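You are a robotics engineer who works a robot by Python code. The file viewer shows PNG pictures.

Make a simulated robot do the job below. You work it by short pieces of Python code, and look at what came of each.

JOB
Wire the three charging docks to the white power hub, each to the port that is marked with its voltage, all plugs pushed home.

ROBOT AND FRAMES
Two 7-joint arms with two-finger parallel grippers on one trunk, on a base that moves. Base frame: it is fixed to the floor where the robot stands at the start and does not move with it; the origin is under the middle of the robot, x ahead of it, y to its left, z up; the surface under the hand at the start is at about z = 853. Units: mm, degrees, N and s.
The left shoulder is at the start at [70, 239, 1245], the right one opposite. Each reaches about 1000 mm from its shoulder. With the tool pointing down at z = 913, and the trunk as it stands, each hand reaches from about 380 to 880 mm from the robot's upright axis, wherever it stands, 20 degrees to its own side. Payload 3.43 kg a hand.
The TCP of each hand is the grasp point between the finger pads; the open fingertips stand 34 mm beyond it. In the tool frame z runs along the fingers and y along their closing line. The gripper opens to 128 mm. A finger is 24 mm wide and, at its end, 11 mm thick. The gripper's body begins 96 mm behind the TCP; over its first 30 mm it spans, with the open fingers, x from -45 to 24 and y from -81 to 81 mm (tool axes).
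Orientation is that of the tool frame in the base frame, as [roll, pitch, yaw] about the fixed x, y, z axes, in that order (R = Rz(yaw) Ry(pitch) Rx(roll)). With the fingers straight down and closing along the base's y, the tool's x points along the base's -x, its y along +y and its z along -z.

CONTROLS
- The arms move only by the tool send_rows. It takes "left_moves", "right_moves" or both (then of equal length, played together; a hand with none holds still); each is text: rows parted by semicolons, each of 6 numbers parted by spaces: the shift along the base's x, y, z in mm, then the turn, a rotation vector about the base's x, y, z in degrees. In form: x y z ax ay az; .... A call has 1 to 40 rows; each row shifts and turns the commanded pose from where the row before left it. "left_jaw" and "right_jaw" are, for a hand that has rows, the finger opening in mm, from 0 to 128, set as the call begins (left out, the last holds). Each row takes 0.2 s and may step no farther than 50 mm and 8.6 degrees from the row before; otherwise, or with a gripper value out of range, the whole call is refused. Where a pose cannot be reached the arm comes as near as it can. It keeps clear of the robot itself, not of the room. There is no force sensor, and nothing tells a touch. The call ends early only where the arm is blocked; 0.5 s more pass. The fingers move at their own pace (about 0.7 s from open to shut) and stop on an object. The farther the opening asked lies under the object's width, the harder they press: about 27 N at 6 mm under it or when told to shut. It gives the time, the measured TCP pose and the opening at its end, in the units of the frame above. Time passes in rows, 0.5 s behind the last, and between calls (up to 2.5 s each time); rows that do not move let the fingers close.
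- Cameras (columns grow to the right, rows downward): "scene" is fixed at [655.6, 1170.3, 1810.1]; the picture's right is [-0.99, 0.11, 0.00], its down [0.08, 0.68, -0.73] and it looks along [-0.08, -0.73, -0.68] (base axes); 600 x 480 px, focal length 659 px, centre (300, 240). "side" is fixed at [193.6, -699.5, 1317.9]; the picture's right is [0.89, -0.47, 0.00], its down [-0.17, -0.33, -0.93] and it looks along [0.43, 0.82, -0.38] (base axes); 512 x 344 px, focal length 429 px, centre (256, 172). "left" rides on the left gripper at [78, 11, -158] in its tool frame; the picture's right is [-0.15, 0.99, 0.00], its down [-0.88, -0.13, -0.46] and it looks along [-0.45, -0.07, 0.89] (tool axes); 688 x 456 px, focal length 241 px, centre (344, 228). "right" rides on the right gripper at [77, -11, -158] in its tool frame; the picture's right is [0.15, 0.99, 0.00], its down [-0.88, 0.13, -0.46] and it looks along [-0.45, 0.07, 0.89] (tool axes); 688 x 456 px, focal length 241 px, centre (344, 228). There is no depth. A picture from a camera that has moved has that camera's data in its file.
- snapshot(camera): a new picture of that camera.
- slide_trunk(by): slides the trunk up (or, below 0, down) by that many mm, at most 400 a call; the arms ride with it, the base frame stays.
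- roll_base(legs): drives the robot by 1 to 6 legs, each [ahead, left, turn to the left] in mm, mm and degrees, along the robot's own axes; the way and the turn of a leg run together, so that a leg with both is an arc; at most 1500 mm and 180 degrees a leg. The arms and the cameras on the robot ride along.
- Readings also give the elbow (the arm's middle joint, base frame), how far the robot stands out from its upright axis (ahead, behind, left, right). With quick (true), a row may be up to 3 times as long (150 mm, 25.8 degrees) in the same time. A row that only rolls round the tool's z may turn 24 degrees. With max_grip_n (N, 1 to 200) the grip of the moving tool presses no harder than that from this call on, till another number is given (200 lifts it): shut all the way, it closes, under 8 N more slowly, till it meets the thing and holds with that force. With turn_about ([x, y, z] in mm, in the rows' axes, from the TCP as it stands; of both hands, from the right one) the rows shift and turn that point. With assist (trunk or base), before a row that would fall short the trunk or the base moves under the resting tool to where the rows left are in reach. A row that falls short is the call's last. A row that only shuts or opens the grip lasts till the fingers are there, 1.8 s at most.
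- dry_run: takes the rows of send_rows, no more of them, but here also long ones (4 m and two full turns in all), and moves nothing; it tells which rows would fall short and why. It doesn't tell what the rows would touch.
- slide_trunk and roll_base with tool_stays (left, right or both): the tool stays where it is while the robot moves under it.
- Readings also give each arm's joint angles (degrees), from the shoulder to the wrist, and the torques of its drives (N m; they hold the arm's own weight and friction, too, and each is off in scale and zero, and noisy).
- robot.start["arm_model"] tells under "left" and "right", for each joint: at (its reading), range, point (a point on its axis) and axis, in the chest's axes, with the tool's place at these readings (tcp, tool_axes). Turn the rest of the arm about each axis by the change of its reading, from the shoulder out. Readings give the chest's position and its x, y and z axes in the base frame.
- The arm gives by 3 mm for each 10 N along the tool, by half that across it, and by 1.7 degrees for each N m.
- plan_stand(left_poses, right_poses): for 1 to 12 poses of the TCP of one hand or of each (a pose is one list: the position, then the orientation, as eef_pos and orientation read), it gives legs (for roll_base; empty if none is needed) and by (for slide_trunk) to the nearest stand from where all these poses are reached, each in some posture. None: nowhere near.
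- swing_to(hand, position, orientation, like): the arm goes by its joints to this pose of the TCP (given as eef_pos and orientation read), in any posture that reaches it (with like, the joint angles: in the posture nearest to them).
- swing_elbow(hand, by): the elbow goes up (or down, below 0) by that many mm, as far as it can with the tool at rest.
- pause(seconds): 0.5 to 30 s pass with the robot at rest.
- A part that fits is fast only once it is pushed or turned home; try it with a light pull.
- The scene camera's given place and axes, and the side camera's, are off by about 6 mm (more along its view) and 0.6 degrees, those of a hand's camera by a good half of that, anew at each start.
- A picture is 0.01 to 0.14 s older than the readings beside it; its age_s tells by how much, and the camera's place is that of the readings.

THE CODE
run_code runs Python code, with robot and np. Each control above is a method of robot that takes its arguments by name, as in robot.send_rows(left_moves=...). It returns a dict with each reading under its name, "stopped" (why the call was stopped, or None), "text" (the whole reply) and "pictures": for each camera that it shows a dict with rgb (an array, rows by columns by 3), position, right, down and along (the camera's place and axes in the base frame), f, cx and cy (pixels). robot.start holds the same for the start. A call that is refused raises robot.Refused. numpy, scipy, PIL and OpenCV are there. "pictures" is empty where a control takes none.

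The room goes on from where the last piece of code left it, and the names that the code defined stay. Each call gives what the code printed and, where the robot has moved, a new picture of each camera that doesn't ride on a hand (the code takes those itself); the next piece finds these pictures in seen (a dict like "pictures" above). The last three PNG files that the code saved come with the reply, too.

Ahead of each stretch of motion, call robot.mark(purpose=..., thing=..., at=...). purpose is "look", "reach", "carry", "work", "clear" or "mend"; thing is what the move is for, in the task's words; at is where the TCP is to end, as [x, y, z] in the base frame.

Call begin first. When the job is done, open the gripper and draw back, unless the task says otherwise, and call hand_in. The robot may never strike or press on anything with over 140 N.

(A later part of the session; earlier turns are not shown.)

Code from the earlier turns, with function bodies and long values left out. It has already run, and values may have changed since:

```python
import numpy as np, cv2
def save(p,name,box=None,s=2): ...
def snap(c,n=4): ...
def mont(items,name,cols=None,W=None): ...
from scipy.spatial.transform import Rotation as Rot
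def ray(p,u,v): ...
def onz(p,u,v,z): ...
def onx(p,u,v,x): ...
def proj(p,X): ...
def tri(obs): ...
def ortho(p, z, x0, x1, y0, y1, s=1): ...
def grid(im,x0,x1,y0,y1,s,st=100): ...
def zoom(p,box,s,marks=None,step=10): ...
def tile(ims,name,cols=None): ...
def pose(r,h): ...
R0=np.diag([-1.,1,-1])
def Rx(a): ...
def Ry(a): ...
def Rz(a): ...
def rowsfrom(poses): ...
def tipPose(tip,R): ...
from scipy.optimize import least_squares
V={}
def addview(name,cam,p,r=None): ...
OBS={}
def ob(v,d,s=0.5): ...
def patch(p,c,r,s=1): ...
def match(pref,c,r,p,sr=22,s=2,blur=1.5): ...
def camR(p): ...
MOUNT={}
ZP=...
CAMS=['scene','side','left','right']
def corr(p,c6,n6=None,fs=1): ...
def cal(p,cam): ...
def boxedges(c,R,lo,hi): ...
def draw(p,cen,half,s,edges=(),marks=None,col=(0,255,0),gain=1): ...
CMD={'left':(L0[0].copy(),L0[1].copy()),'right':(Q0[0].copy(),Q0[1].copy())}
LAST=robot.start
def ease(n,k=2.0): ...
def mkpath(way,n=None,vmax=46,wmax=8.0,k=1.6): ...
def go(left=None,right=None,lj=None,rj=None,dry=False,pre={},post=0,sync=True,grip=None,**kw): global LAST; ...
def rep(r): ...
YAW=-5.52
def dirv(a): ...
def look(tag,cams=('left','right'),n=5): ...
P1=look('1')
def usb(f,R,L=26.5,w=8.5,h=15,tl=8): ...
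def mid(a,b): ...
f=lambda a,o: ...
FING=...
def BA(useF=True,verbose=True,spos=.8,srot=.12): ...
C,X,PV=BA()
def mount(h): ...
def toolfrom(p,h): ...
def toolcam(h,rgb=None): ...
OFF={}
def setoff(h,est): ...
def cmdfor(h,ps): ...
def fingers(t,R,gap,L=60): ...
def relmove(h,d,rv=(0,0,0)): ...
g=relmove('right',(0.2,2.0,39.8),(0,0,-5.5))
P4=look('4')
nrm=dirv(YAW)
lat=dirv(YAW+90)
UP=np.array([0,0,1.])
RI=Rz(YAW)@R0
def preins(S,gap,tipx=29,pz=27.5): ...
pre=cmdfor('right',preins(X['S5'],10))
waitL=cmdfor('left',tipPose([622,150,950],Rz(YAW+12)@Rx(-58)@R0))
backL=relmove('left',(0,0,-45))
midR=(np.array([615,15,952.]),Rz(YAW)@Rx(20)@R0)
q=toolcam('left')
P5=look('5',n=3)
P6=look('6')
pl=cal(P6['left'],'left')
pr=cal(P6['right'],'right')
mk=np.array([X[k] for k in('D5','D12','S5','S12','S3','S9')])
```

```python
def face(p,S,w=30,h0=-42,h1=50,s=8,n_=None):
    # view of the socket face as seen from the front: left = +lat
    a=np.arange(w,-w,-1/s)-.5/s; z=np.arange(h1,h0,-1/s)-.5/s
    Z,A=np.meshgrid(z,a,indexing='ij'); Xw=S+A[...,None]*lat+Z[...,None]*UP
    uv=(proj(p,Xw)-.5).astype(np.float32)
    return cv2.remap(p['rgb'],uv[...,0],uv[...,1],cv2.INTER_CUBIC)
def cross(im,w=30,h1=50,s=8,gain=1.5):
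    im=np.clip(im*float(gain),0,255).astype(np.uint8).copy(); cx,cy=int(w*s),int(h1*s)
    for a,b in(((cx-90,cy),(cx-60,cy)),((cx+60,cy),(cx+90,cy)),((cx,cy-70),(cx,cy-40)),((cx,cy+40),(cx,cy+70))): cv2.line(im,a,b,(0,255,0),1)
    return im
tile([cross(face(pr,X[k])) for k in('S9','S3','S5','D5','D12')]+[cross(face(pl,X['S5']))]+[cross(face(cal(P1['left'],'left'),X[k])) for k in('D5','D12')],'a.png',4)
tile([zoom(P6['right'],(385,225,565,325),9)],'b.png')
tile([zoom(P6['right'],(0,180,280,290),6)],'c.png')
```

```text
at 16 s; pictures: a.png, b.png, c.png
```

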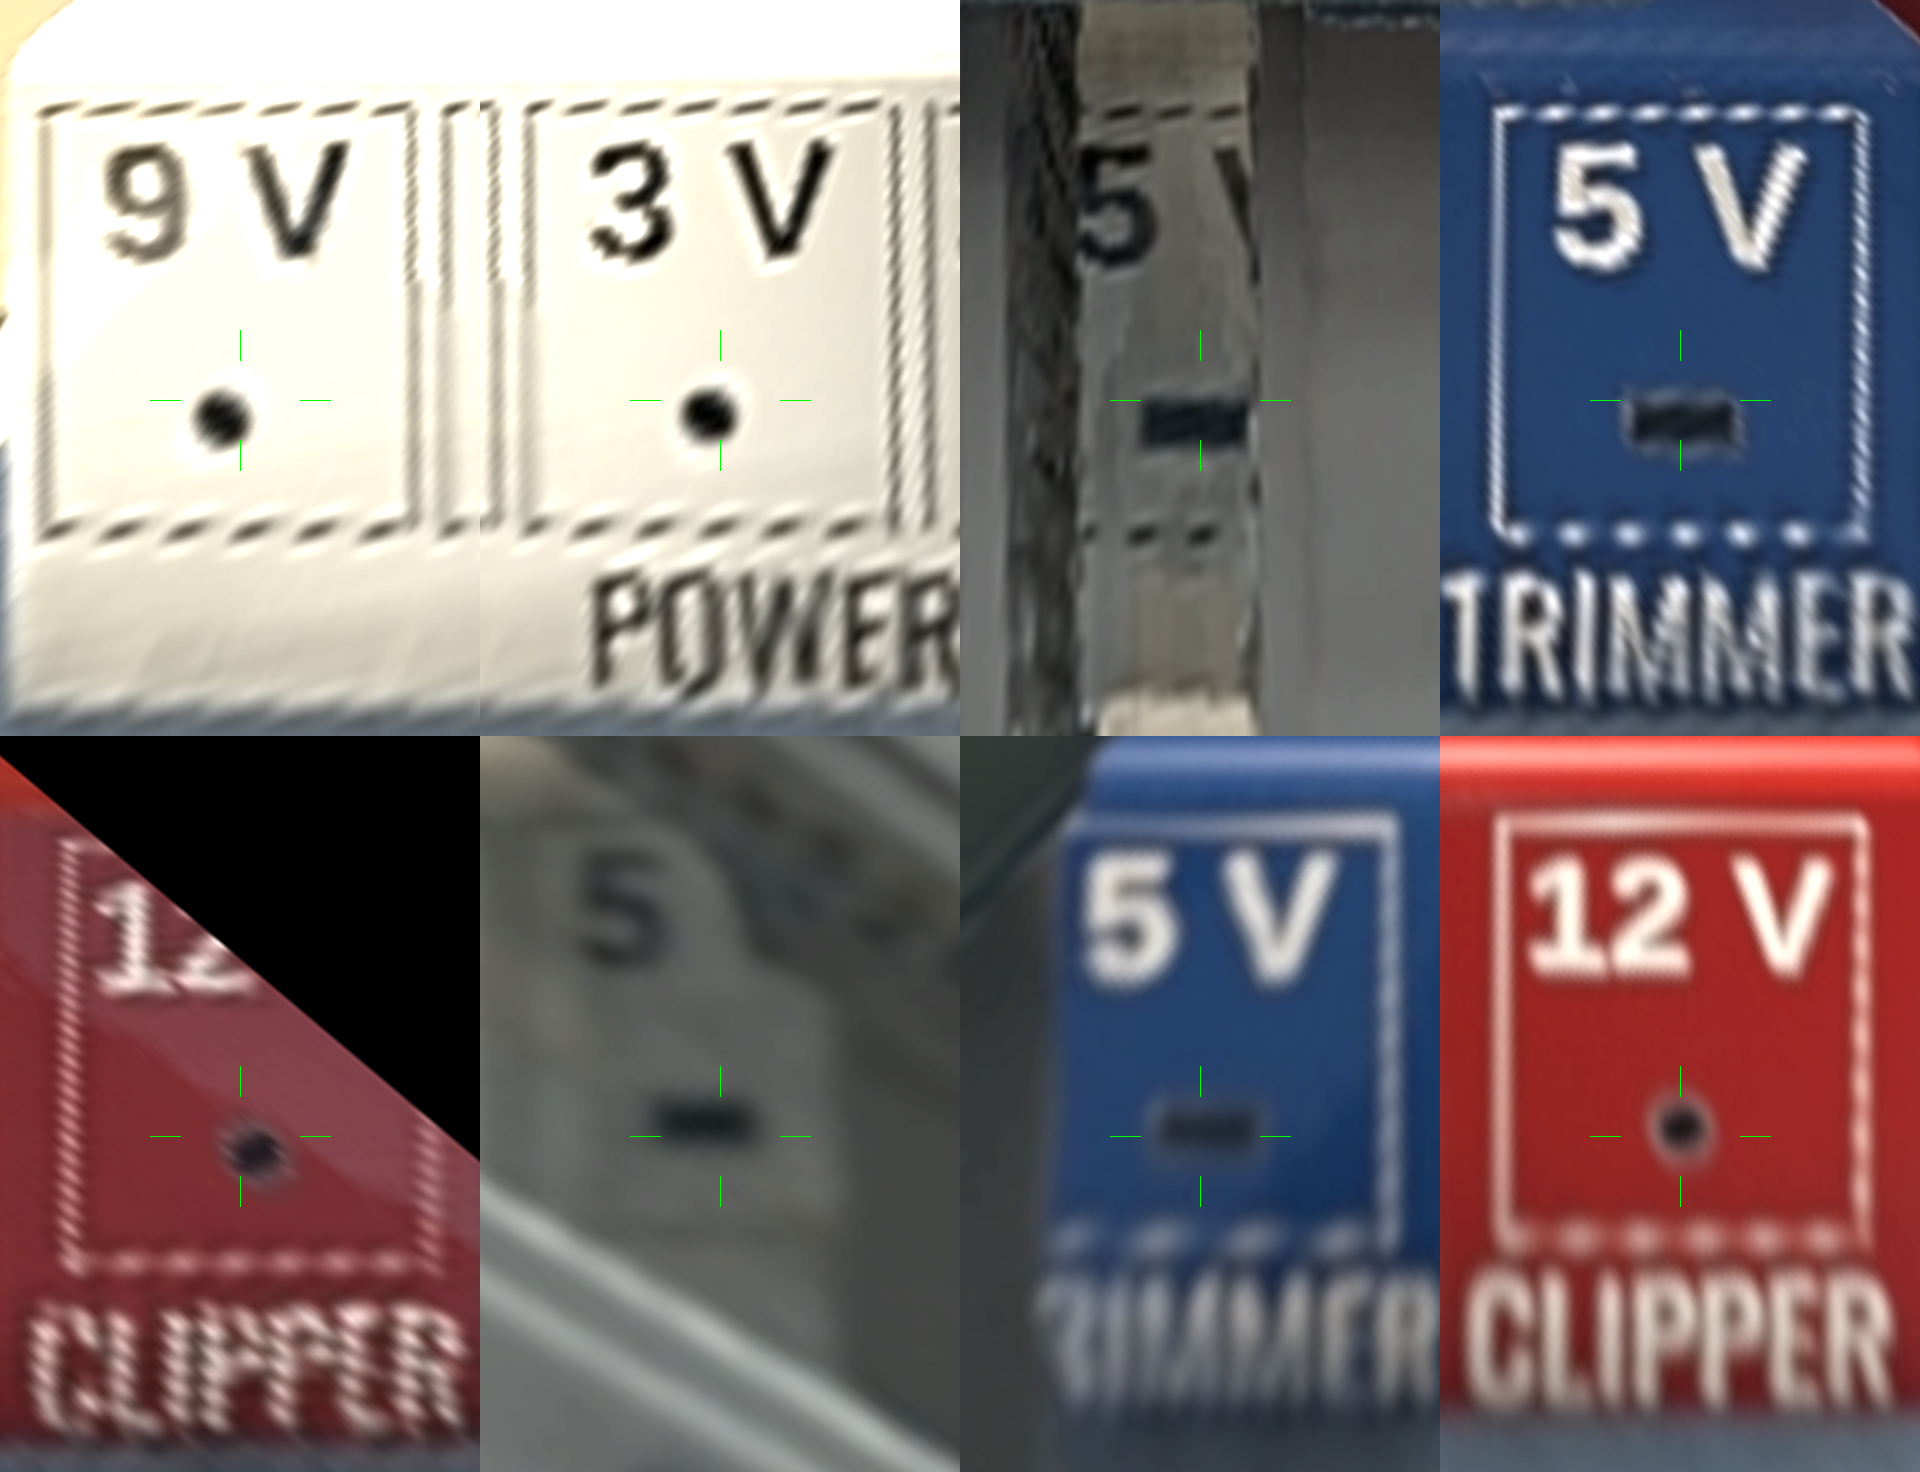

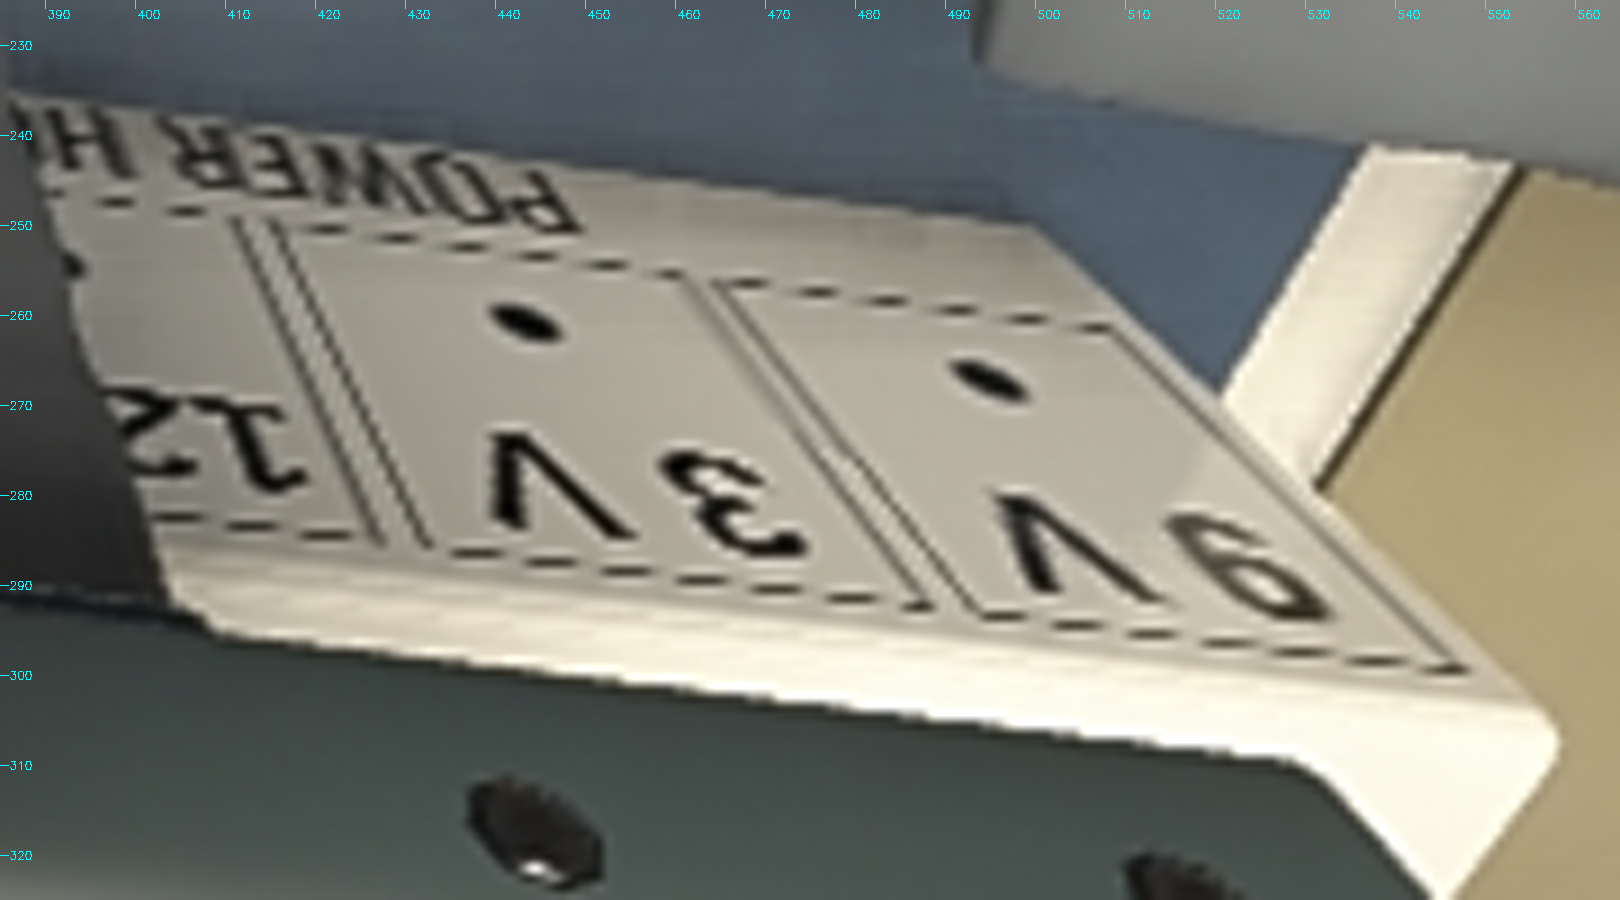

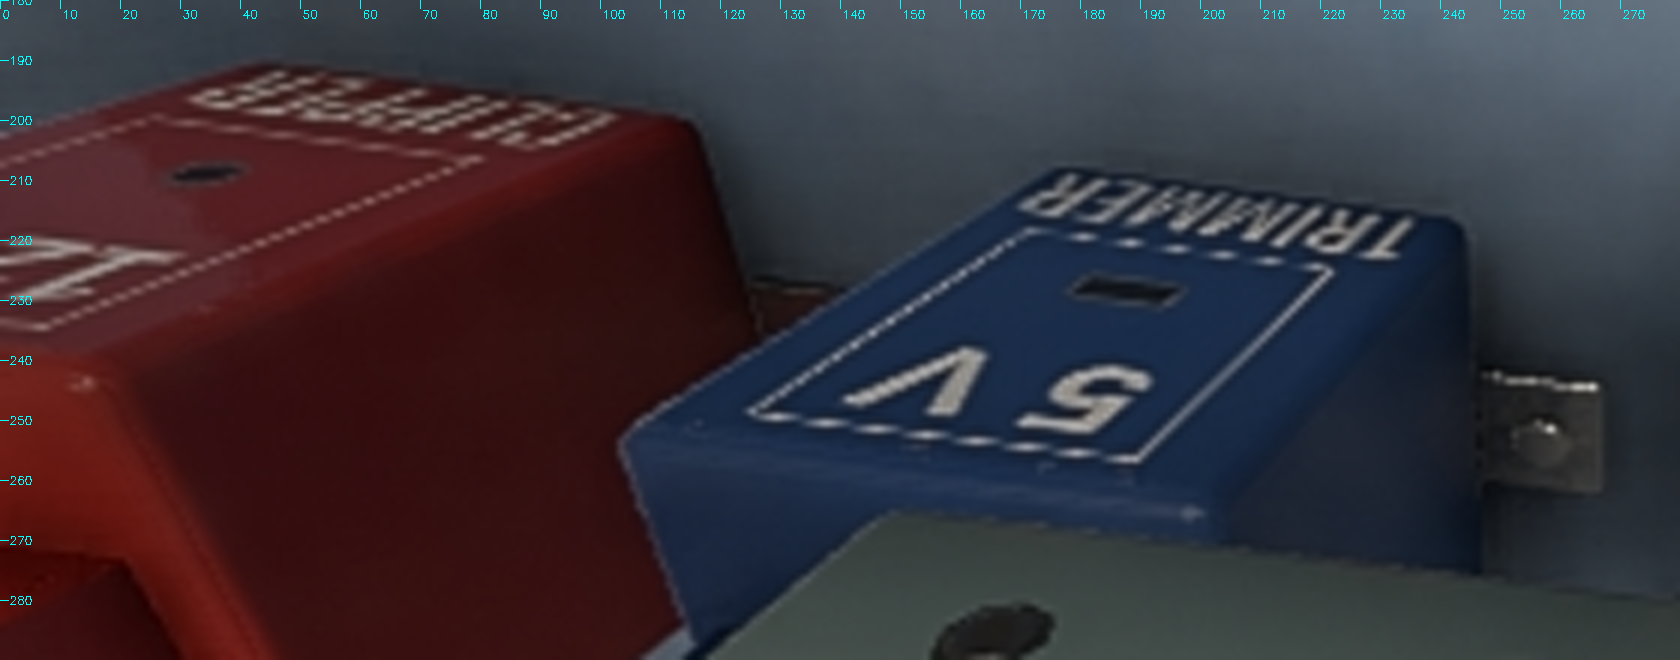

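```python
def facepick(view,p,S,name,org,picks,s=8,sig=.3):
    for k,(x,y) in picks.items():
        Xw=S+(org[0]-x)/s*lat+(org[1]-y)/s*UP
        OBS[(view,name+(':'+k if k else ''))]=(*proj(p,Xw),sig)
facepick('right6',pr,X['S9'],'S9',(240,400),{'':(222,419),'tl':(45,108),'tr':(412,108),'bl':(45,530),'br':(412,530)})
facepick('right6',pr,X['S3'],'S3',(720,400),{'':(709,414),'tl':(531,106),'tr':(896,106),'bl':(531,527),'br':(895,527)})
facepick('right6',pr,X['S5'],'S5',(1200,400),{'':(1194,423)})
facepick('right6',pr,X['D5'],'D5',(1680,400),{'':(1682,423),'tl':(1498,113),'tr':(1863,113),'bl':(1498,535),'br':(1862,535)})
facepick('right6',pr,X['D12'],'D12',(240,1136),{'':(254,1151),'tl':(70,843),'bl':(72,1263),'br':(432,1263)},sig=.4)
facepick('left6',pl,X['S5'],'S5',(720,1136),{'':(704,1123)})
p1=cal(P1['left'],'left')
facepick('left1',p1,X['D5'],'D5',(1200,1136),{'':(1208,1130),'tr':(1389,824),'br':(1391,1240)})
facepick('left1',p1,X['D12'],'D12',(1680,1136),{'':(1681,1127),'tl':(1503,822),'tr':(1861,822),'bl':(1505,1238),'br':(1862,1238)})
ob('right3',dict(S5=(296+(1367-810)/9,168+616/9)),.4)
SOCK=['S9','S3','S12','S5','D5','D12','D9']
def BA(verbose=True,spos=.9,srot=.15,sf=.2):
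    pts=sorted({k for v,k in OBS if ':' not in k and k not in SOCK and sum(1 for vv,kk in OBS if kk==k)>1})
    X0=np.array([X[k] if k in X else tri([(V[v]['p'],*OBS[(v,kk)][:2]) for v,kk in OBS if kk==k])[0] for k in pts])
    ok=lambda k: k in pts or k.split(':')[0] in SOCK
    byv={v:[k for vv,k in OBS if vv==v and ok(k)] for v in V}; byv={v:k for v,k in byv.items() if k}
    hv=[v for v in byv if V[v]['cam'] in CMD]; nh=len(hv)
    A={v:np.array([OBS[(v,k)] for k in ks]) for v,ks in byv.items()}
    def un(x):
        m=x[30:46]; o=np.array([695.9,59.7,893.])+m[:3]; a=YAW+m[3]; n_,l_=dirv(a),dirv(a+90); pit=50+m[4]
        Xs={'S5':o,'S12':o+pit*l_,'S3':o+2*pit*l_,'S9':o+3*pit*l_}
        for i,(k,d) in enumerate((('D5',-130),('D12',-254.5),('D9',-379))): Xs[k]=o+(d+m[5+i])*l_+m[8+i]*n_
        for k in SOCK:
            for nm,sa,b_ in(('tl',1,38.5+m[12]),('tr',-1,38.5+m[12]),('bl',1,-14+m[13]),('br',-1,-14+m[13])): Xs[k+':'+nm]=Xs[k]+sa*(22.7+m[11])*l_+b_*UP
        Xs.update(zip(pts,x[46+6*nh:].reshape(-1,3)))
        return {c:x[7*i:7*i+7] for i,c in enumerate(CAMS)},x[28:30],dict(zip(hv,x[46:46+6*nh].reshape(-1,6))),Xs,m
    def views(C,N):
        PV={}
        for v in byv:
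            p=V[v]['p']
            if v in N:  # noise of the reading acts about the TCP
                m=MOUNT[V[v]['cam']]; R=camR(p); tcp=p['position']-R@m[1].T@m[0]; dR=Rot.from_rotvec(N[v][3:],degrees=True).as_matrix(); R=dR@R
                p=dict(p,position=tcp+N[v][:3]+dR@(p['position']-tcp),right=R[:,0],down=R[:,1],along=R[:,2])
            PV[v]=corr(p,C[V[v]['cam']],fs=1+C[V[v]['cam']][6]/100)
        return PV
    def res(x,lab=False):
        C,g,N,X,m=un(x); out=[];L=[]; PV=views(C,N)
        for v,ks in byv.items():
            e=proj(PV[v],np.array([X[k] for k in ks]))-A[v][:,:2]; out+=list((e/A[v][:,2:]).ravel()); L+=[(v,k,ee) for k,ee in zip(ks,e)]
        FP={h:corr(dict(position=m_[0],right=m_[1][:,0],down=m_[1][:,1],along=m_[1][:,2],f=241.2,cx=344,cy=228),C[h],fs=1+C[h][6]/100) for h,m_ in MOUNT.items()}
        for h,xx,sy,gap,uv in FING:
            e=proj(FP[h],[xx*(1+g[1]/12),sy*(gap/2+g[0]),34])-uv; out+=list(e/.8); L.append((h,'fing',e))
        for c in CAMS:
            k=1 if c in('scene','side') else .6
            out+=list(C[c]/np.array([4*k,4*k,8*k,.4*k,.4*k,.4*k,sf]))
        for v in N: out+=list(N[v]/([spos]*3+[srot]*3))
        out+=list(g/[1,1]); out+=list(m/np.array([9,9,9,2,.5,9,9,9,.5,.5,.5,2,2,2,1,1]))
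        for k,(z,s) in ZP.items():
            if k in X: out.append((X[k][2]-z)/s)
        return L if lab else np.array(out)
    s=least_squares(res,np.r_[np.concatenate([C[c] for c in CAMS]),np.zeros(18+6*nh),X0.ravel()],loss='soft_l1',f_scale=2,max_nfev=20)
    Cn,g,N,Xn,m=un(s.x)
    if verbose:
        for c in Cn: print(c,Cn[c])
        for v in N: print(v,N[v])
        print('g',g,'m',m,'cost',s.cost)
        for v,k,e in res(s.x,True):
            if abs(e).max()>.8: print(v,k,e)
        for k in SOCK: print(k,Xn[k])
    return Cn,Xn,views(Cn,N)
FING+=[('right',12,-1,34.1,(300+(1018-810)/9,160+254/9)),('right',12,1,34.1,(300+(1402-810)/9,160+315/9))]
C,X,PV=BA()
```

```text
scene [ 0.27  2.47 -1.36 -0.33 -0.18 -0.22 -0.01]
side [-1.13  2.49 -2.82 -0.02 -0.49  0.33 -0.  ]
left [ 2.66 -0.35  3.68  0.19  0.39  0.03  0.09]
right [ 1.65  1.45  0.82 -0.23 -0.14 -0.09  0.13]
left0 [-0.12  0.05 -0.23  0.12  0.03 -0.05]
right0 [ 0.55  0.46  0.1   0.02  0.01 -0.01]
left1 [-1.15  0.73  0.31  0.01 -0.04  0.06]
right1 [ 0.38 -0.69 -0.1  -0.08 -0.02 -0.07]
right3 [ 0.14  0.01  0.15  0.01 -0.02 -0.01]
left6 [-0.82 -0.17 -0.6   0.03  0.05 -0.05]
right6 [ 1.02 -0.42  0.2  -0.02 -0.02 -0.  ]
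g [ 0.74 -0.92] m [-0.18  0.37 -0.21  0.12 -0.27  0.31 -0.15 -0.73  0.    0.01 -0.1  -0.05 -0.34 -0.17  0.   -0.  ] cost 39.67729556240161
scene0 ybend [ 0.83 -0.34]
side0 plate [-2.6  -0.74]
right fing [ 0.13 -0.91]
left fing [-0.24  0.93]
S9 [709.77 208.61 892.79]
S3 [705.09 159.1  892.79]
S12 [700.41 109.58 892.79]
S5 [695.72  60.07 892.79]
D5 [683.52 -69.05 892.79]
D12 [ 671.77 -193.44  892.79]
D9 [ 659.87 -317.96  892.79]
at 16 s; pictures: none, as the robot has not moved
```

```python
tR,RR_=toolfrom(PV['right6'],'right'); print('tool',tR,Rot.from_matrix(RR_@RI.T).as_rotvec(degrees=True))
print('S5 in tool',RR_.T@(X['S5']-tR))
tc=toolcam('right',P6['right']['rgb'])
for z in(21,22,23):
    a=[onz(tc,*uv,z) for uv in((330.7,229.0),(348.7,231.2),(333.3,202),(353.3,204.5))]; print(z,*a)
# left5 camera in the right tool frame
def into(p,t,R):
    return dict(p,position=R.T@(p['position']-t),right=R.T@p['right'],down=R.T@p['down'],along=R.T@p['along'])
t5,R5=toolfrom(cal(P5['right'],'right'),'right'); l5=into(cal(P5['left'],'left'),t5,R5)
def usb2(f,pitch=0,yaw=0):
    R=R0@Rz(yaw)@Ry(pitch)   # x forward, z up
    f=np.array(f,float)
    return boxedges(f,R,(-26,-8.2,-4.9),(0,8.2,4.9))+boxedges(f,R,(0,-6,-2.25),(8.5,6,2.25))+[(f+R@[-37,0,0],f+R@[11,0,0])]
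E=usb2([-20.3,0,27])
F=fingers(np.zeros(3),np.eye(3),16.1+1.4,40)
l6=into(PV['left6'],tR,RR_)
tile([draw(l5,(335,190),36,11,E,gain=1.2),draw(l5,(335,190),36,11,F,gain=1.2),draw(tc,(342,220),36,11,E,gain=1.2),draw(l6,(342,205),36,11,E+F,gain=1.6)],'a.png',2)
```

```text
tool [656.56  64.06 919.62] [-0.12  0.03  0.01]
S5 in tool [-39.37  -0.14  26.81]
21 [-18.47  -7.46  21.  ] [-18.3    7.73  21.  ] [ 5.73 -8.32 21.  ] [ 5.96  7.65 21.  ]
22 [-18.99  -7.45  22.  ] [-18.83   7.83  22.  ] [ 5.34 -8.32 22.  ] [ 5.57  7.74 22.  ]
23 [-19.52  -7.44  23.  ] [-19.35   7.92  23.  ] [ 4.95 -8.31 23.  ] [ 5.18  7.84 23.  ]
at 16 s; pictures: a.png
```

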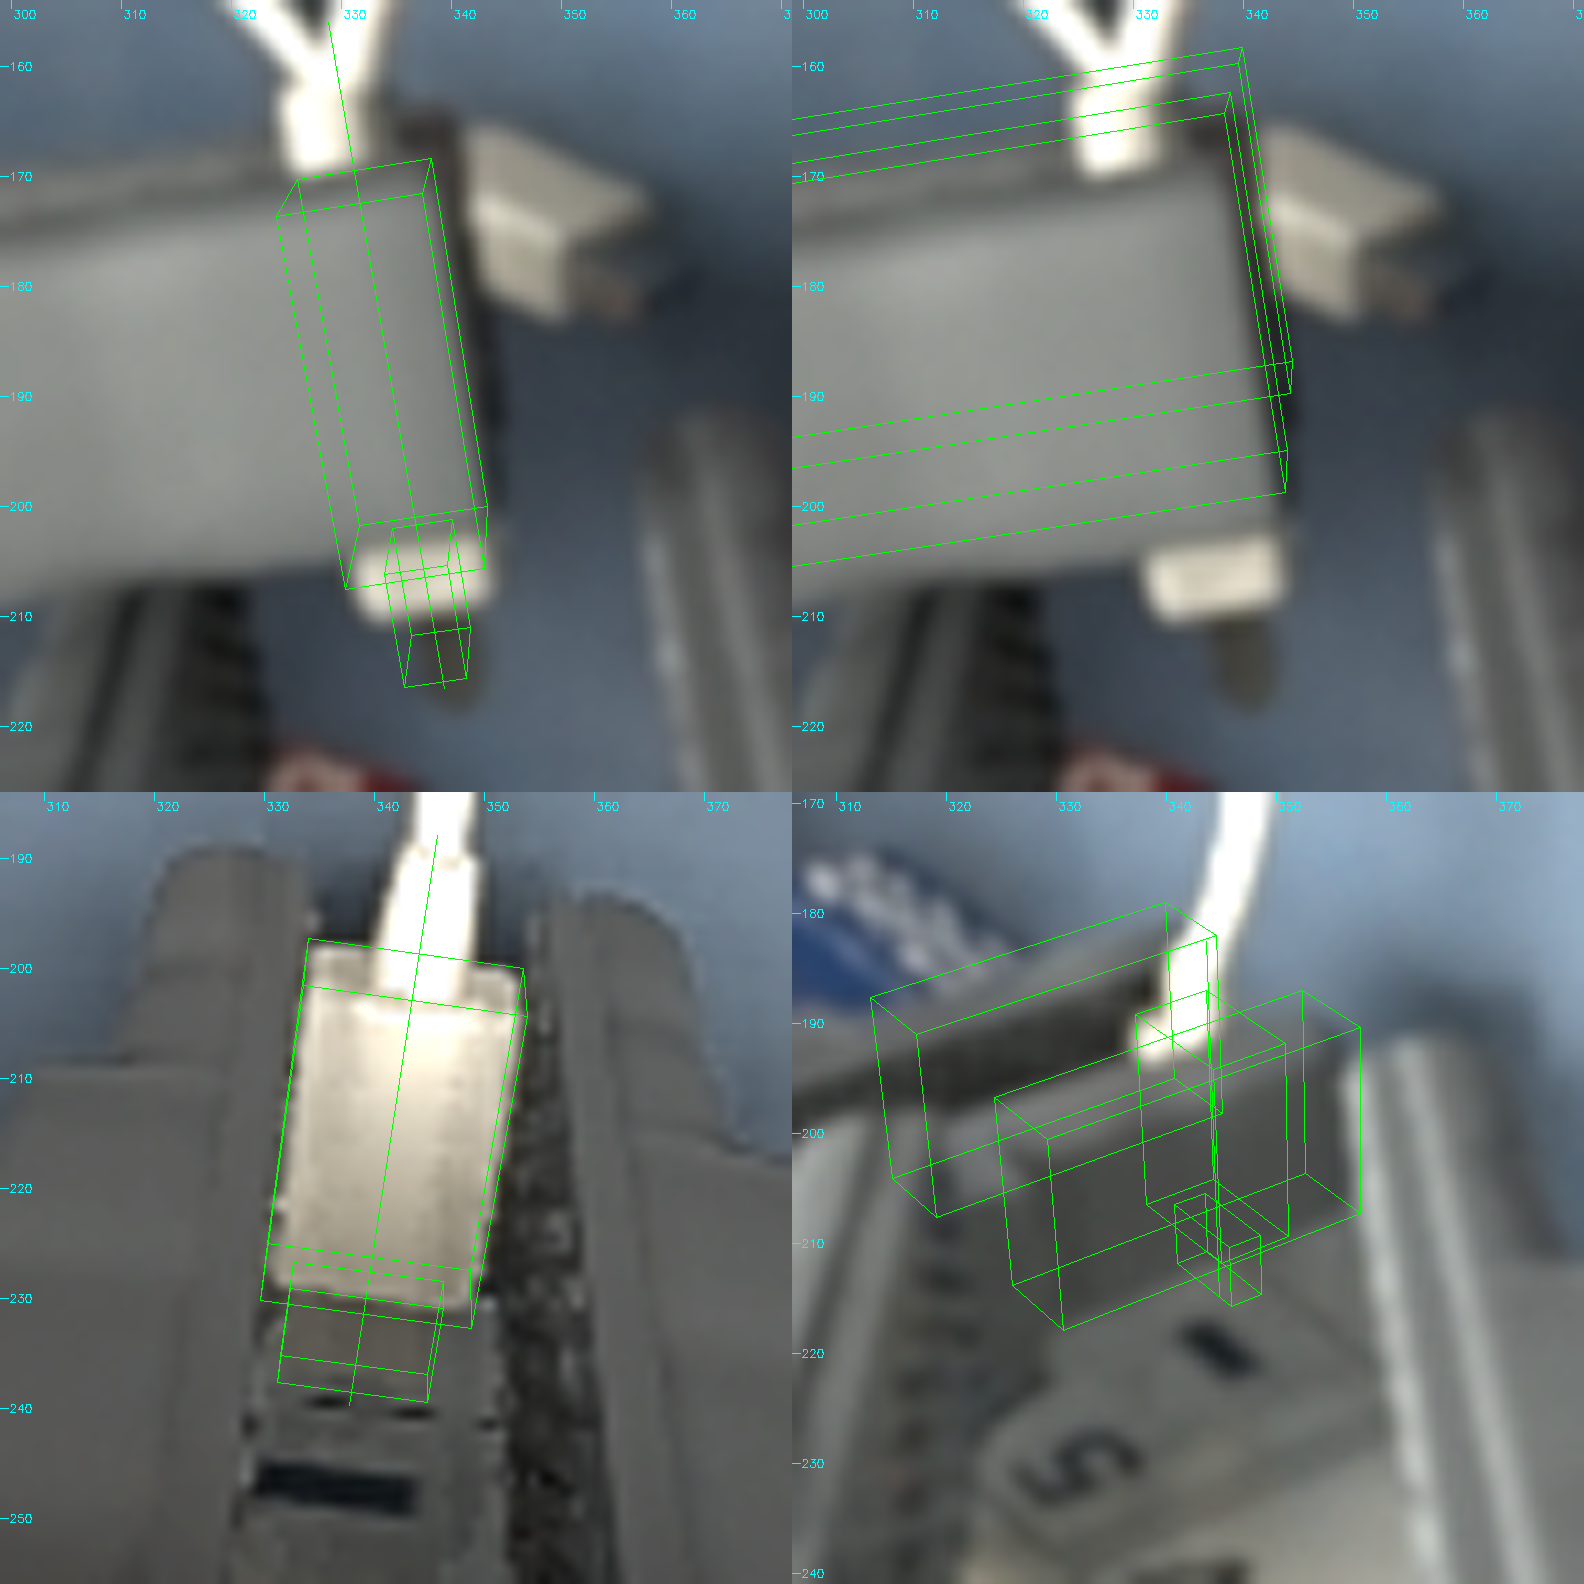

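```python
YAW=-5.42; nrm=dirv(YAW); lat=dirv(YAW+90); RI=Rz(YAW)@R0
def gripmask(h,gap):
    q=toolcam(h); M=np.zeros((456,688),np.uint8)
    for sg in(-1,1):
        pts=[[x,sg*(gap/2+y),z] for x in(-13,13) for y,z in((-1,35),(13,35),(19,-10),(27,-96),(-1,-96))]
        cv2.fillConvexPoly(M,cv2.convexHull(np.round(proj(q,pts)).astype(np.int32)),1)
    poly=[(85,305),(148,262),(540,305),(585,360),(688,400),(688,456),(0,456),(0,400)] if h=='right' else [(85,372),(135,315),(540,270),(590,325),(688,400),(688,456),(0,456),(0,420)]
    cv2.fillPoly(M,[np.array(poly,np.int32)],1); return M
def planepatch(p,c,ex,ey,r,s=3):
    a=np.arange(-r,r+1e-6,1/s); A,B=np.meshgrid(a,a); uv=(proj(p,c+A[...,None]*ex+B[...,None]*ey)-.5).astype(np.float32)
    im=cv2.remap(p['rgb'].astype(np.float32).mean(2),uv[...,0],uv[...,1],cv2.INTER_CUBIC)
    if uv.min()<1 or uv[...,0].max()>p['rgb'].shape[1]-2 or uv[...,1].max()>p['rgb'].shape[0]-2: return None
    if p.get('mask') is not None and cv2.remap(p['mask'],uv[...,0],uv[...,1],cv2.INTER_NEAREST).any(): return None
    return cv2.GaussianBlur(im,(0,0),1.1*s)
def pmatch(ref,p,c,ex,ey,r,sr=4,s=3):
    T=planepatch(ref,c,ex,ey,r,s); I=planepatch(p,c,ex,ey,r+sr,s)
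    if T is None or I is None or T.std()<3: return None
    M=cv2.matchTemplate(I,T,cv2.TM_CCOEFF_NORMED); i,j=np.unravel_index(M.argmax(),M.shape)
    if not(0<i<M.shape[0]-1 and 0<j<M.shape[1]-1) or M[i,j]<.88: return None
    di=.5*(M[i-1,j]-M[i+1,j])/(M[i-1,j]-2*M[i,j]+M[i+1,j]); dj=.5*(M[i,j-1]-M[i,j+1])/(M[i,j-1]-2*M[i,j]+M[i,j+1])
    return c+((j+dj)/s-sr)*ex+((i+di)/s-sr)*ey
FEAT=[(k,a,z,r) for k in SOCK for a,z,r in((10,26,9),(-10,26,9),(0,0,7),(12,-26,9),(-12,-26,9))]
REFS=[dict(PV['right6'],mask=gripmask('right',16))]
def locate(p0,h,gap,skip=(),verbose=True,refs=None):
    p=dict(cal(p0,h),mask=gripmask(h,gap)); t0,Rr=toolfrom(p,h)
    def cam(x):
        dR=Rot.from_rotvec(x[3:],degrees=True).as_matrix(); R=dR@camR(p)
        return dict(p,position=t0+x[:3]+dR@(p['position']-t0),right=R[:,0],down=R[:,1],along=R[:,2])
    x=np.zeros(6)
    for it in range(2):
        q=cam(x); O=[]
        for k,a,z,r in FEAT:
            if (k,z) in skip or k in skip: continue
            c=X[k]+a*lat+z*UP
            for ref in (refs or REFS):
                m=pmatch(ref,q,c,lat,UP,r,sr=5 if it==0 else 2)
                if m is not None: O.append((k,c,proj(q,m))); break
        if not O: print('no features'); return q
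        Pw=np.array([o[1] for o in O]); U=np.array([o[2] for o in O])
        s=least_squares(lambda x:np.r_[((proj(cam(x),Pw)-U)/.25).ravel(),x/[.9,.9,.9,.15,.15,.15]],x,loss='soft_l1'); x=s.x
    q=cam(x)
    if verbose: print('locate',h,len(O),sorted({o[0] for o in O}),'rms',np.sqrt(((proj(q,Pw)-U)**2).mean()).round(2),'corr',x)
    return q
def about(h,pt_tool,dtool,rv_tool):
    t,R=CMD[h]; Rn=R@Rot.from_rotvec(rv_tool,degrees=True).as_matrix(); pt=np.array(pt_tool,float)
    return (t+R@(pt+np.array(dtool,float))-Rn@pt,Rn)
# nose up: the tip (tool -x) must go toward tool -z
print(Rot.from_rotvec([0,-2.5,0],degrees=True).apply([-1,0,0]))
g=about('right',(-27.5,0,27.4),(-10.9,-.25,-.6),(0,-2.5,0))
robot.mark(purpose='carry',thing='white lead, plug to the 5 V port of the hub',at=g[0].tolist())
r=go(right=[g],vmax=6,post=1)
P7=look('7')
q=locate(P7['right'],'right',16); tR,RR_=toolfrom(q,'right'); print('S5 in tool',RR_.T@(X['S5']-tR),Rot.from_matrix(RR_@RI.T).as_rotvec(degrees=True))
tile([draw(P7['right'],(340,225),30,13,gain=1.5),draw(P7['left'],(342,208),30,13,gain=1.9)],'a.png',2)
```

```text
[-1.    0.   -0.04]
3 rows; t 16.5 stopped None
  left [618.9 178.3 966.9] err [-0.65 -1.55  1.08] [ 0.22 -0.2  -0.18] gap 29.7 q [68.7, 55.4, -82.2, 97.2, 129.0, -45.3, 22.1]
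  right [666.7  63.  920.2] err [-3.42 -1.5   1.78] [-0.17  0.32 -0.09] gap 16.1 q [97.0, 0.0, -117.3, 71.2, -76.1, 66.3, -107.3]
left cam-implied tcp [619.18 179.54 968.82] minus cmd [-0.36 -0.31  3.  ] [ 0.35 -0.09 -0.14]
right cam-implied tcp [665.34  63.63 919.7 ] minus cmd [-4.78 -0.87  1.28] [-0.15  0.2  -0.03]
locate right 17 ['D12', 'D5', 'S3', 'S9'] rms 0.34 corr [ 0.34 -0.39  0.72 -0.13 -0.01  0.02]
S5 in tool [-29.06  -0.11  28.83] [-0.52 -2.3  -0.11]
at 16 s; pictures: scene, side, a.png
```

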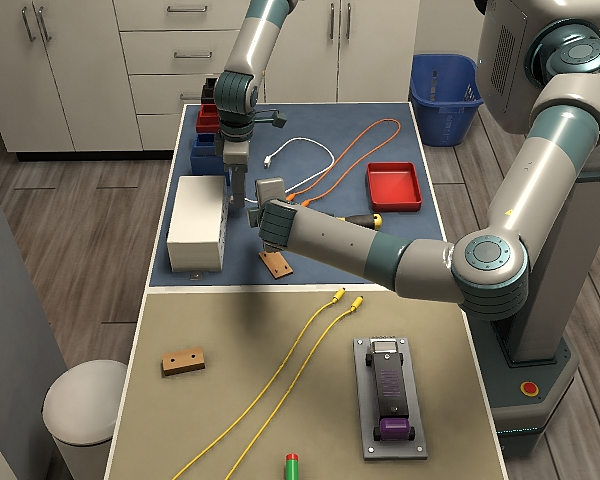

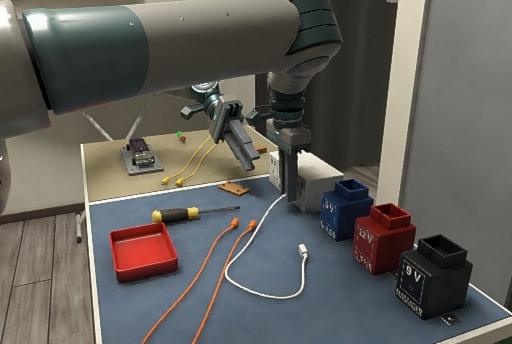

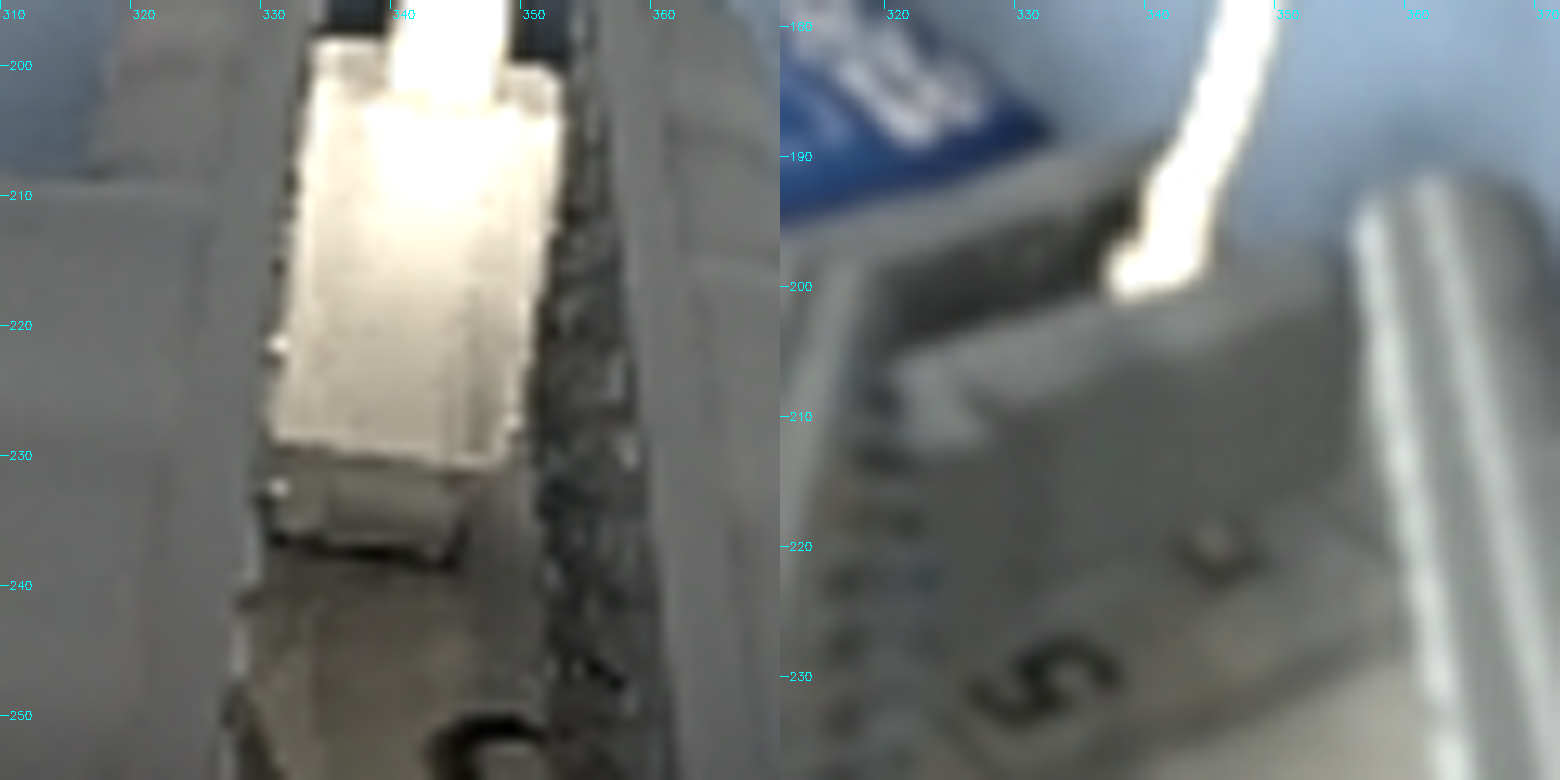

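```python
def shift(h,d,base=None): 
    t,R=base or CMD[h]; return (t+np.array(d,float),R)
w1=shift('right',1.5*nrm-1.2*UP); w2=shift('right',12.3*nrm-1.2*UP)
robot.mark(purpose='work',thing='white lead, plug into the 5 V port of the hub',at=w2[0].tolist())
tq0=np.array(LAST['right_joint torques'])
r=go(right=[w1,w2],vmax=2.6,post=1)
print(np.array(r['right_joint torques'])-tq0)
P8=look('8')
q=locate(P8['right'],'right',16); tR,RR_=toolfrom(q,'right'); print('S5 in tool',RR_.T@(X['S5']-tR),Rot.from_matrix(RR_@RI.T).as_rotvec(degrees=True))
tile([draw(P8['right'],(340,225),30,13,gain=1.5),draw(P8['left'],(342,212),30,13,gain=1.9)],'a.png',2)
```

```text
8 rows; t 18.3 stopped None
  left [618.4 178.1 967.5] err [-1.15 -1.75  1.68] [ 0.22 -0.2  -0.18] gap 29.7 q [68.8, 55.2, -82.1, 96.9, 129.1, -45.5, 22.1]
  right [676.2  63.1 920.4] err [-6.16 -0.24  3.18] [-0.36  0.44  0.  ] gap 16.1 q [97.0, -0.9, -118.3, 68.0, -73.9, 66.3, -110.3]
[ 0.37  1.86 -1.03 -4.27 -1.98 -1.61 -0.09]
left cam-implied tcp [619.08 177.57 968.23] minus cmd [-0.47 -2.28  2.42] [ 0.32 -0.13 -0.17]
right cam-implied tcp [673.51  63.24 920.07] minus cmd [-8.85 -0.1   2.84] [-0.15  0.43  0.12]
locate right 15 ['D12', 'D5', 'S3', 'S9'] rms 0.09 corr [ 1.13 -0.72  0.41  0.01 -0.03 -0.01]
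S5 in tool [-20.19  -0.36  28.44] [-0.38 -2.08  0.01]
at 18 s; pictures: scene, side, a.png
```

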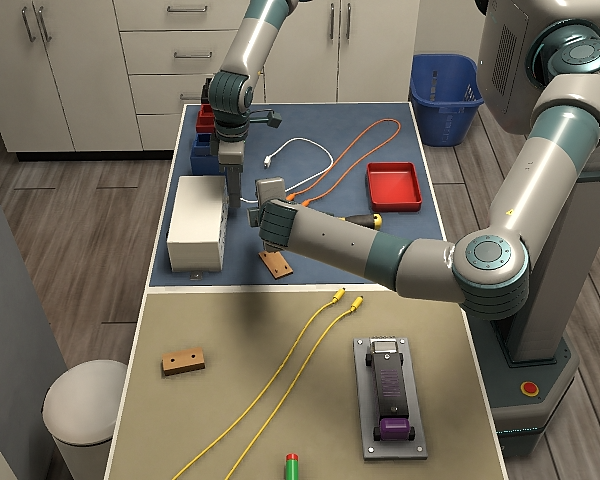

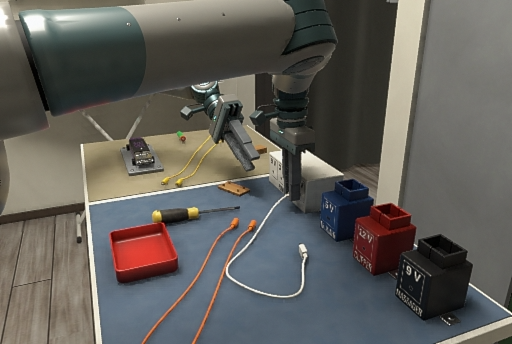

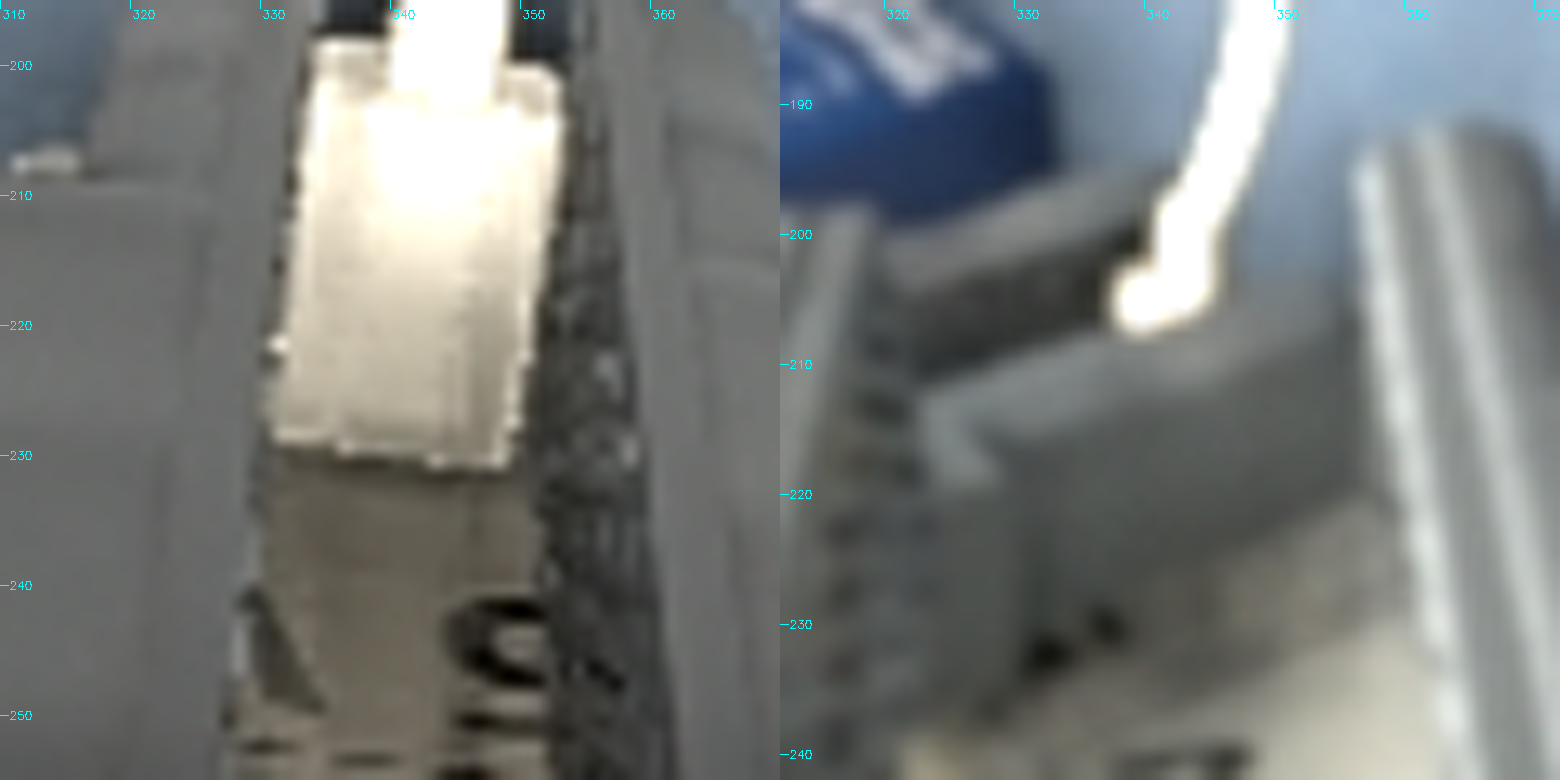

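```python
def jac(h,r):
    m=robot.start['arm_model'][h]; q=np.array(r[h+'_joint angles'])-np.array(m['at']); T=np.eye(3); o=np.zeros(3); ax=[];pt=[]
    for i in range(7):
        a=T@np.array(m['axis'][i]); p=T@np.array(m['point'][i])+o; ax.append(a); pt.append(p)
        D=Rot.from_rotvec(a/np.linalg.norm(a)*q[i],degrees=True).as_matrix(); T=D@T; o=D@(o-p)+p
    tip=T@(np.array(m['tcp'])+28*np.array(m['tool_axes'][2]))+o
    return np.array([np.cross(a,(tip-p)/1000) for a,p in zip(ax,pt)])
def force(h,r,tq0):
    J=jac(h,r); w=np.array([.3,.3,.5,.6,1,1,1]); return np.linalg.lstsq(J*w[:,None],(np.array(r[h+'_joint torques'])-tq0)*w,rcond=None)[0]
print('F',force('right',LAST,tq0))
def check(h,k,gap,tag,skip=()):
    p=snap(h,4); addview(h+tag,h,p,LAST); q=locate(p,h,gap,skip=skip); t,R=toolfrom(q,h); s=R.T@(X[k]-t)
    print(k,'in tool',s,'rot',Rot.from_matrix(R@RI.T).as_rotvec(degrees=True)); return p,q,s
r=go(right=[shift('right',2.2*nrm)],post=1); print('F',force('right',r,tq0))
p9,q,s=check('right','S5',16,'9')
tile([draw(P8['right'],(340,225),30,13,gain=1.2),draw(p9,(340,225),30,13,gain=1.2)],'a.png',2)
```

```text
F [11.08  1.88 -5.  ]
2 rows; t 18.7 stopped None
  left [618.4 177.7 967.7] err [-1.15 -2.15  1.88] [ 0.23 -0.3  -0.18] gap 29.7 q [68.8, 55.2, -82.1, 96.8, 129.1, -45.5, 22.1]
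  right [676.4  63.2 920.5] err [-8.15  0.07  3.28] [-0.32  0.83  0.01] gap 16.1 q [96.9, -1.1, -118.3, 67.3, -73.5, 66.7, -110.8]
F [15.1   2.78 -3.55]
locate right 15 ['D12', 'D5', 'S3', 'S9'] rms 0.1 corr [ 0.04 -0.73 -0.31 -0.02 -0.03 -0.06]
S5 in tool [-20.13  -0.36  28.43] rot [-0.51 -1.76 -0.  ]
at 19 s; pictures: scene, side, a.png
```

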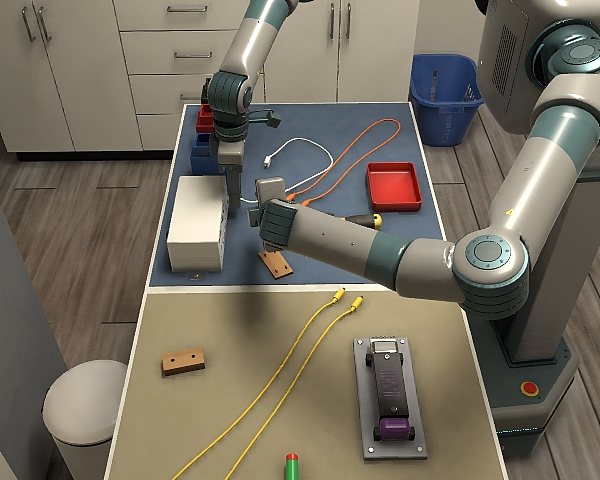

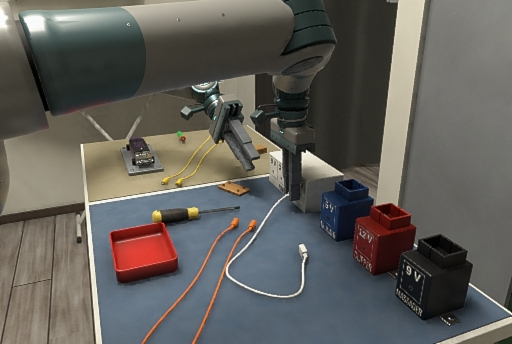

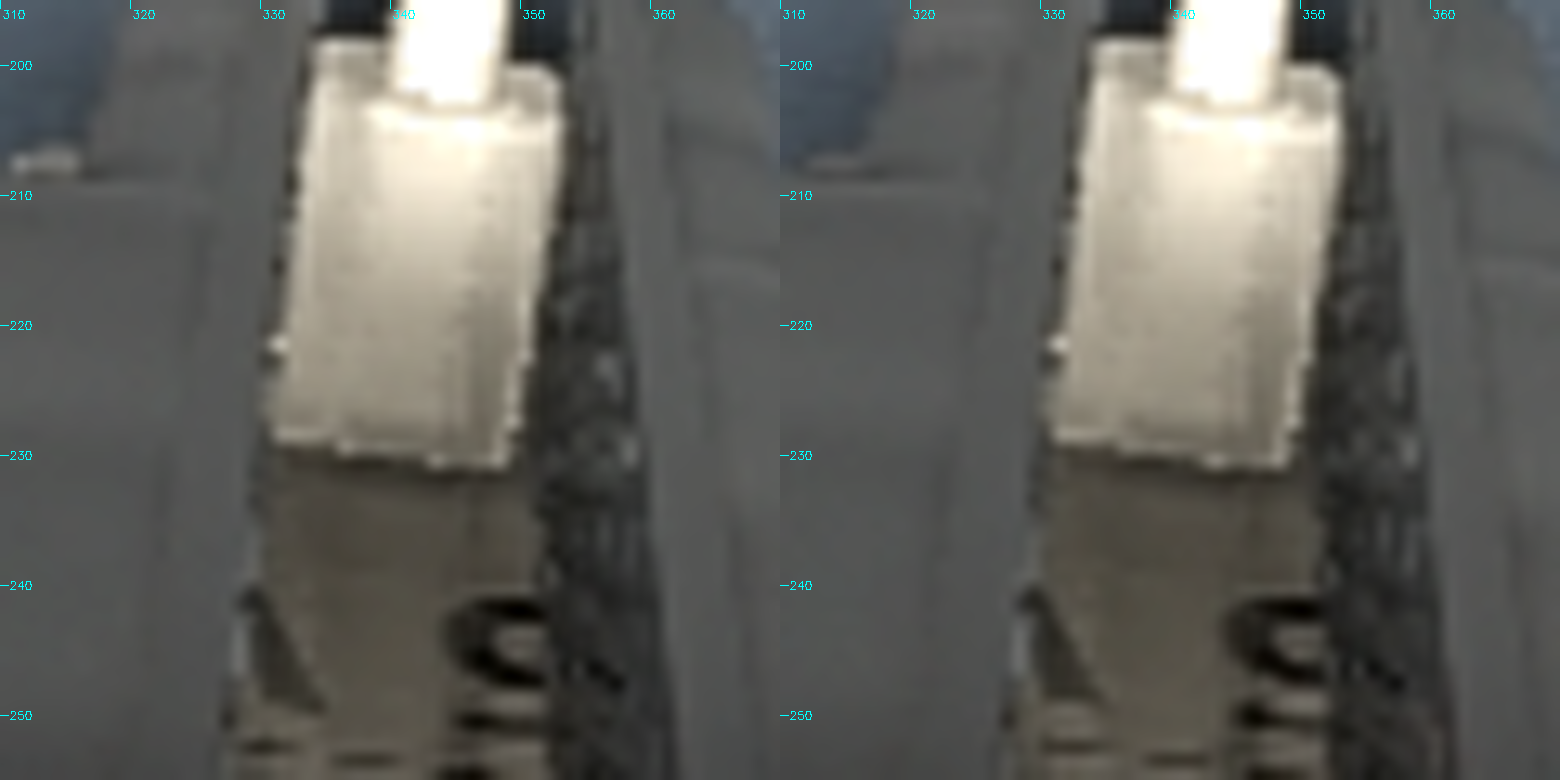

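```python
g=shift('right',-7.8*nrm+0.8*UP)
robot.mark(purpose='work',thing='white lead, light pull at the hub',at=g[0].tolist())
r=go(right=[g],vmax=3.5,post=1); print('F',force('right',r,tq0))
p10,q,s=check('right','S5',16,'10')
tile([draw(p9,(340,225),30,13,gain=1.2),draw(p10,(340,225),30,13,gain=1.2)],'a.png',2)
```

```text
5 rows; t 19.9 stopped None
  left [620.1 178.6 967.1] err [ 0.55 -1.25  1.28] [ 0.22 -0.2  -0.18] gap 29.7 q [68.8, 55.3, -82.1, 97.0, 129.0, -45.4, 22.2]
  right [676.   63.2 920.2] err [-0.79 -0.67  2.18] [-0.32 -0.17 -0.09] gap 16.0 q [97.4, -0.8, -118.6, 69.2, -74.6, 65.7, -108.9]
F [ 0.1   2.5  -2.26]
locate right 15 ['D12', 'D5', 'S3', 'S9'] rms 0.08 corr [-0.03  0.8   0.15 -0.04  0.02  0.04]
S5 in tool [-20.1   -0.36  28.4 ] rot [-0.5  -2.65 -0.16]
at 20 s; pictures: scene, side, a.png
```

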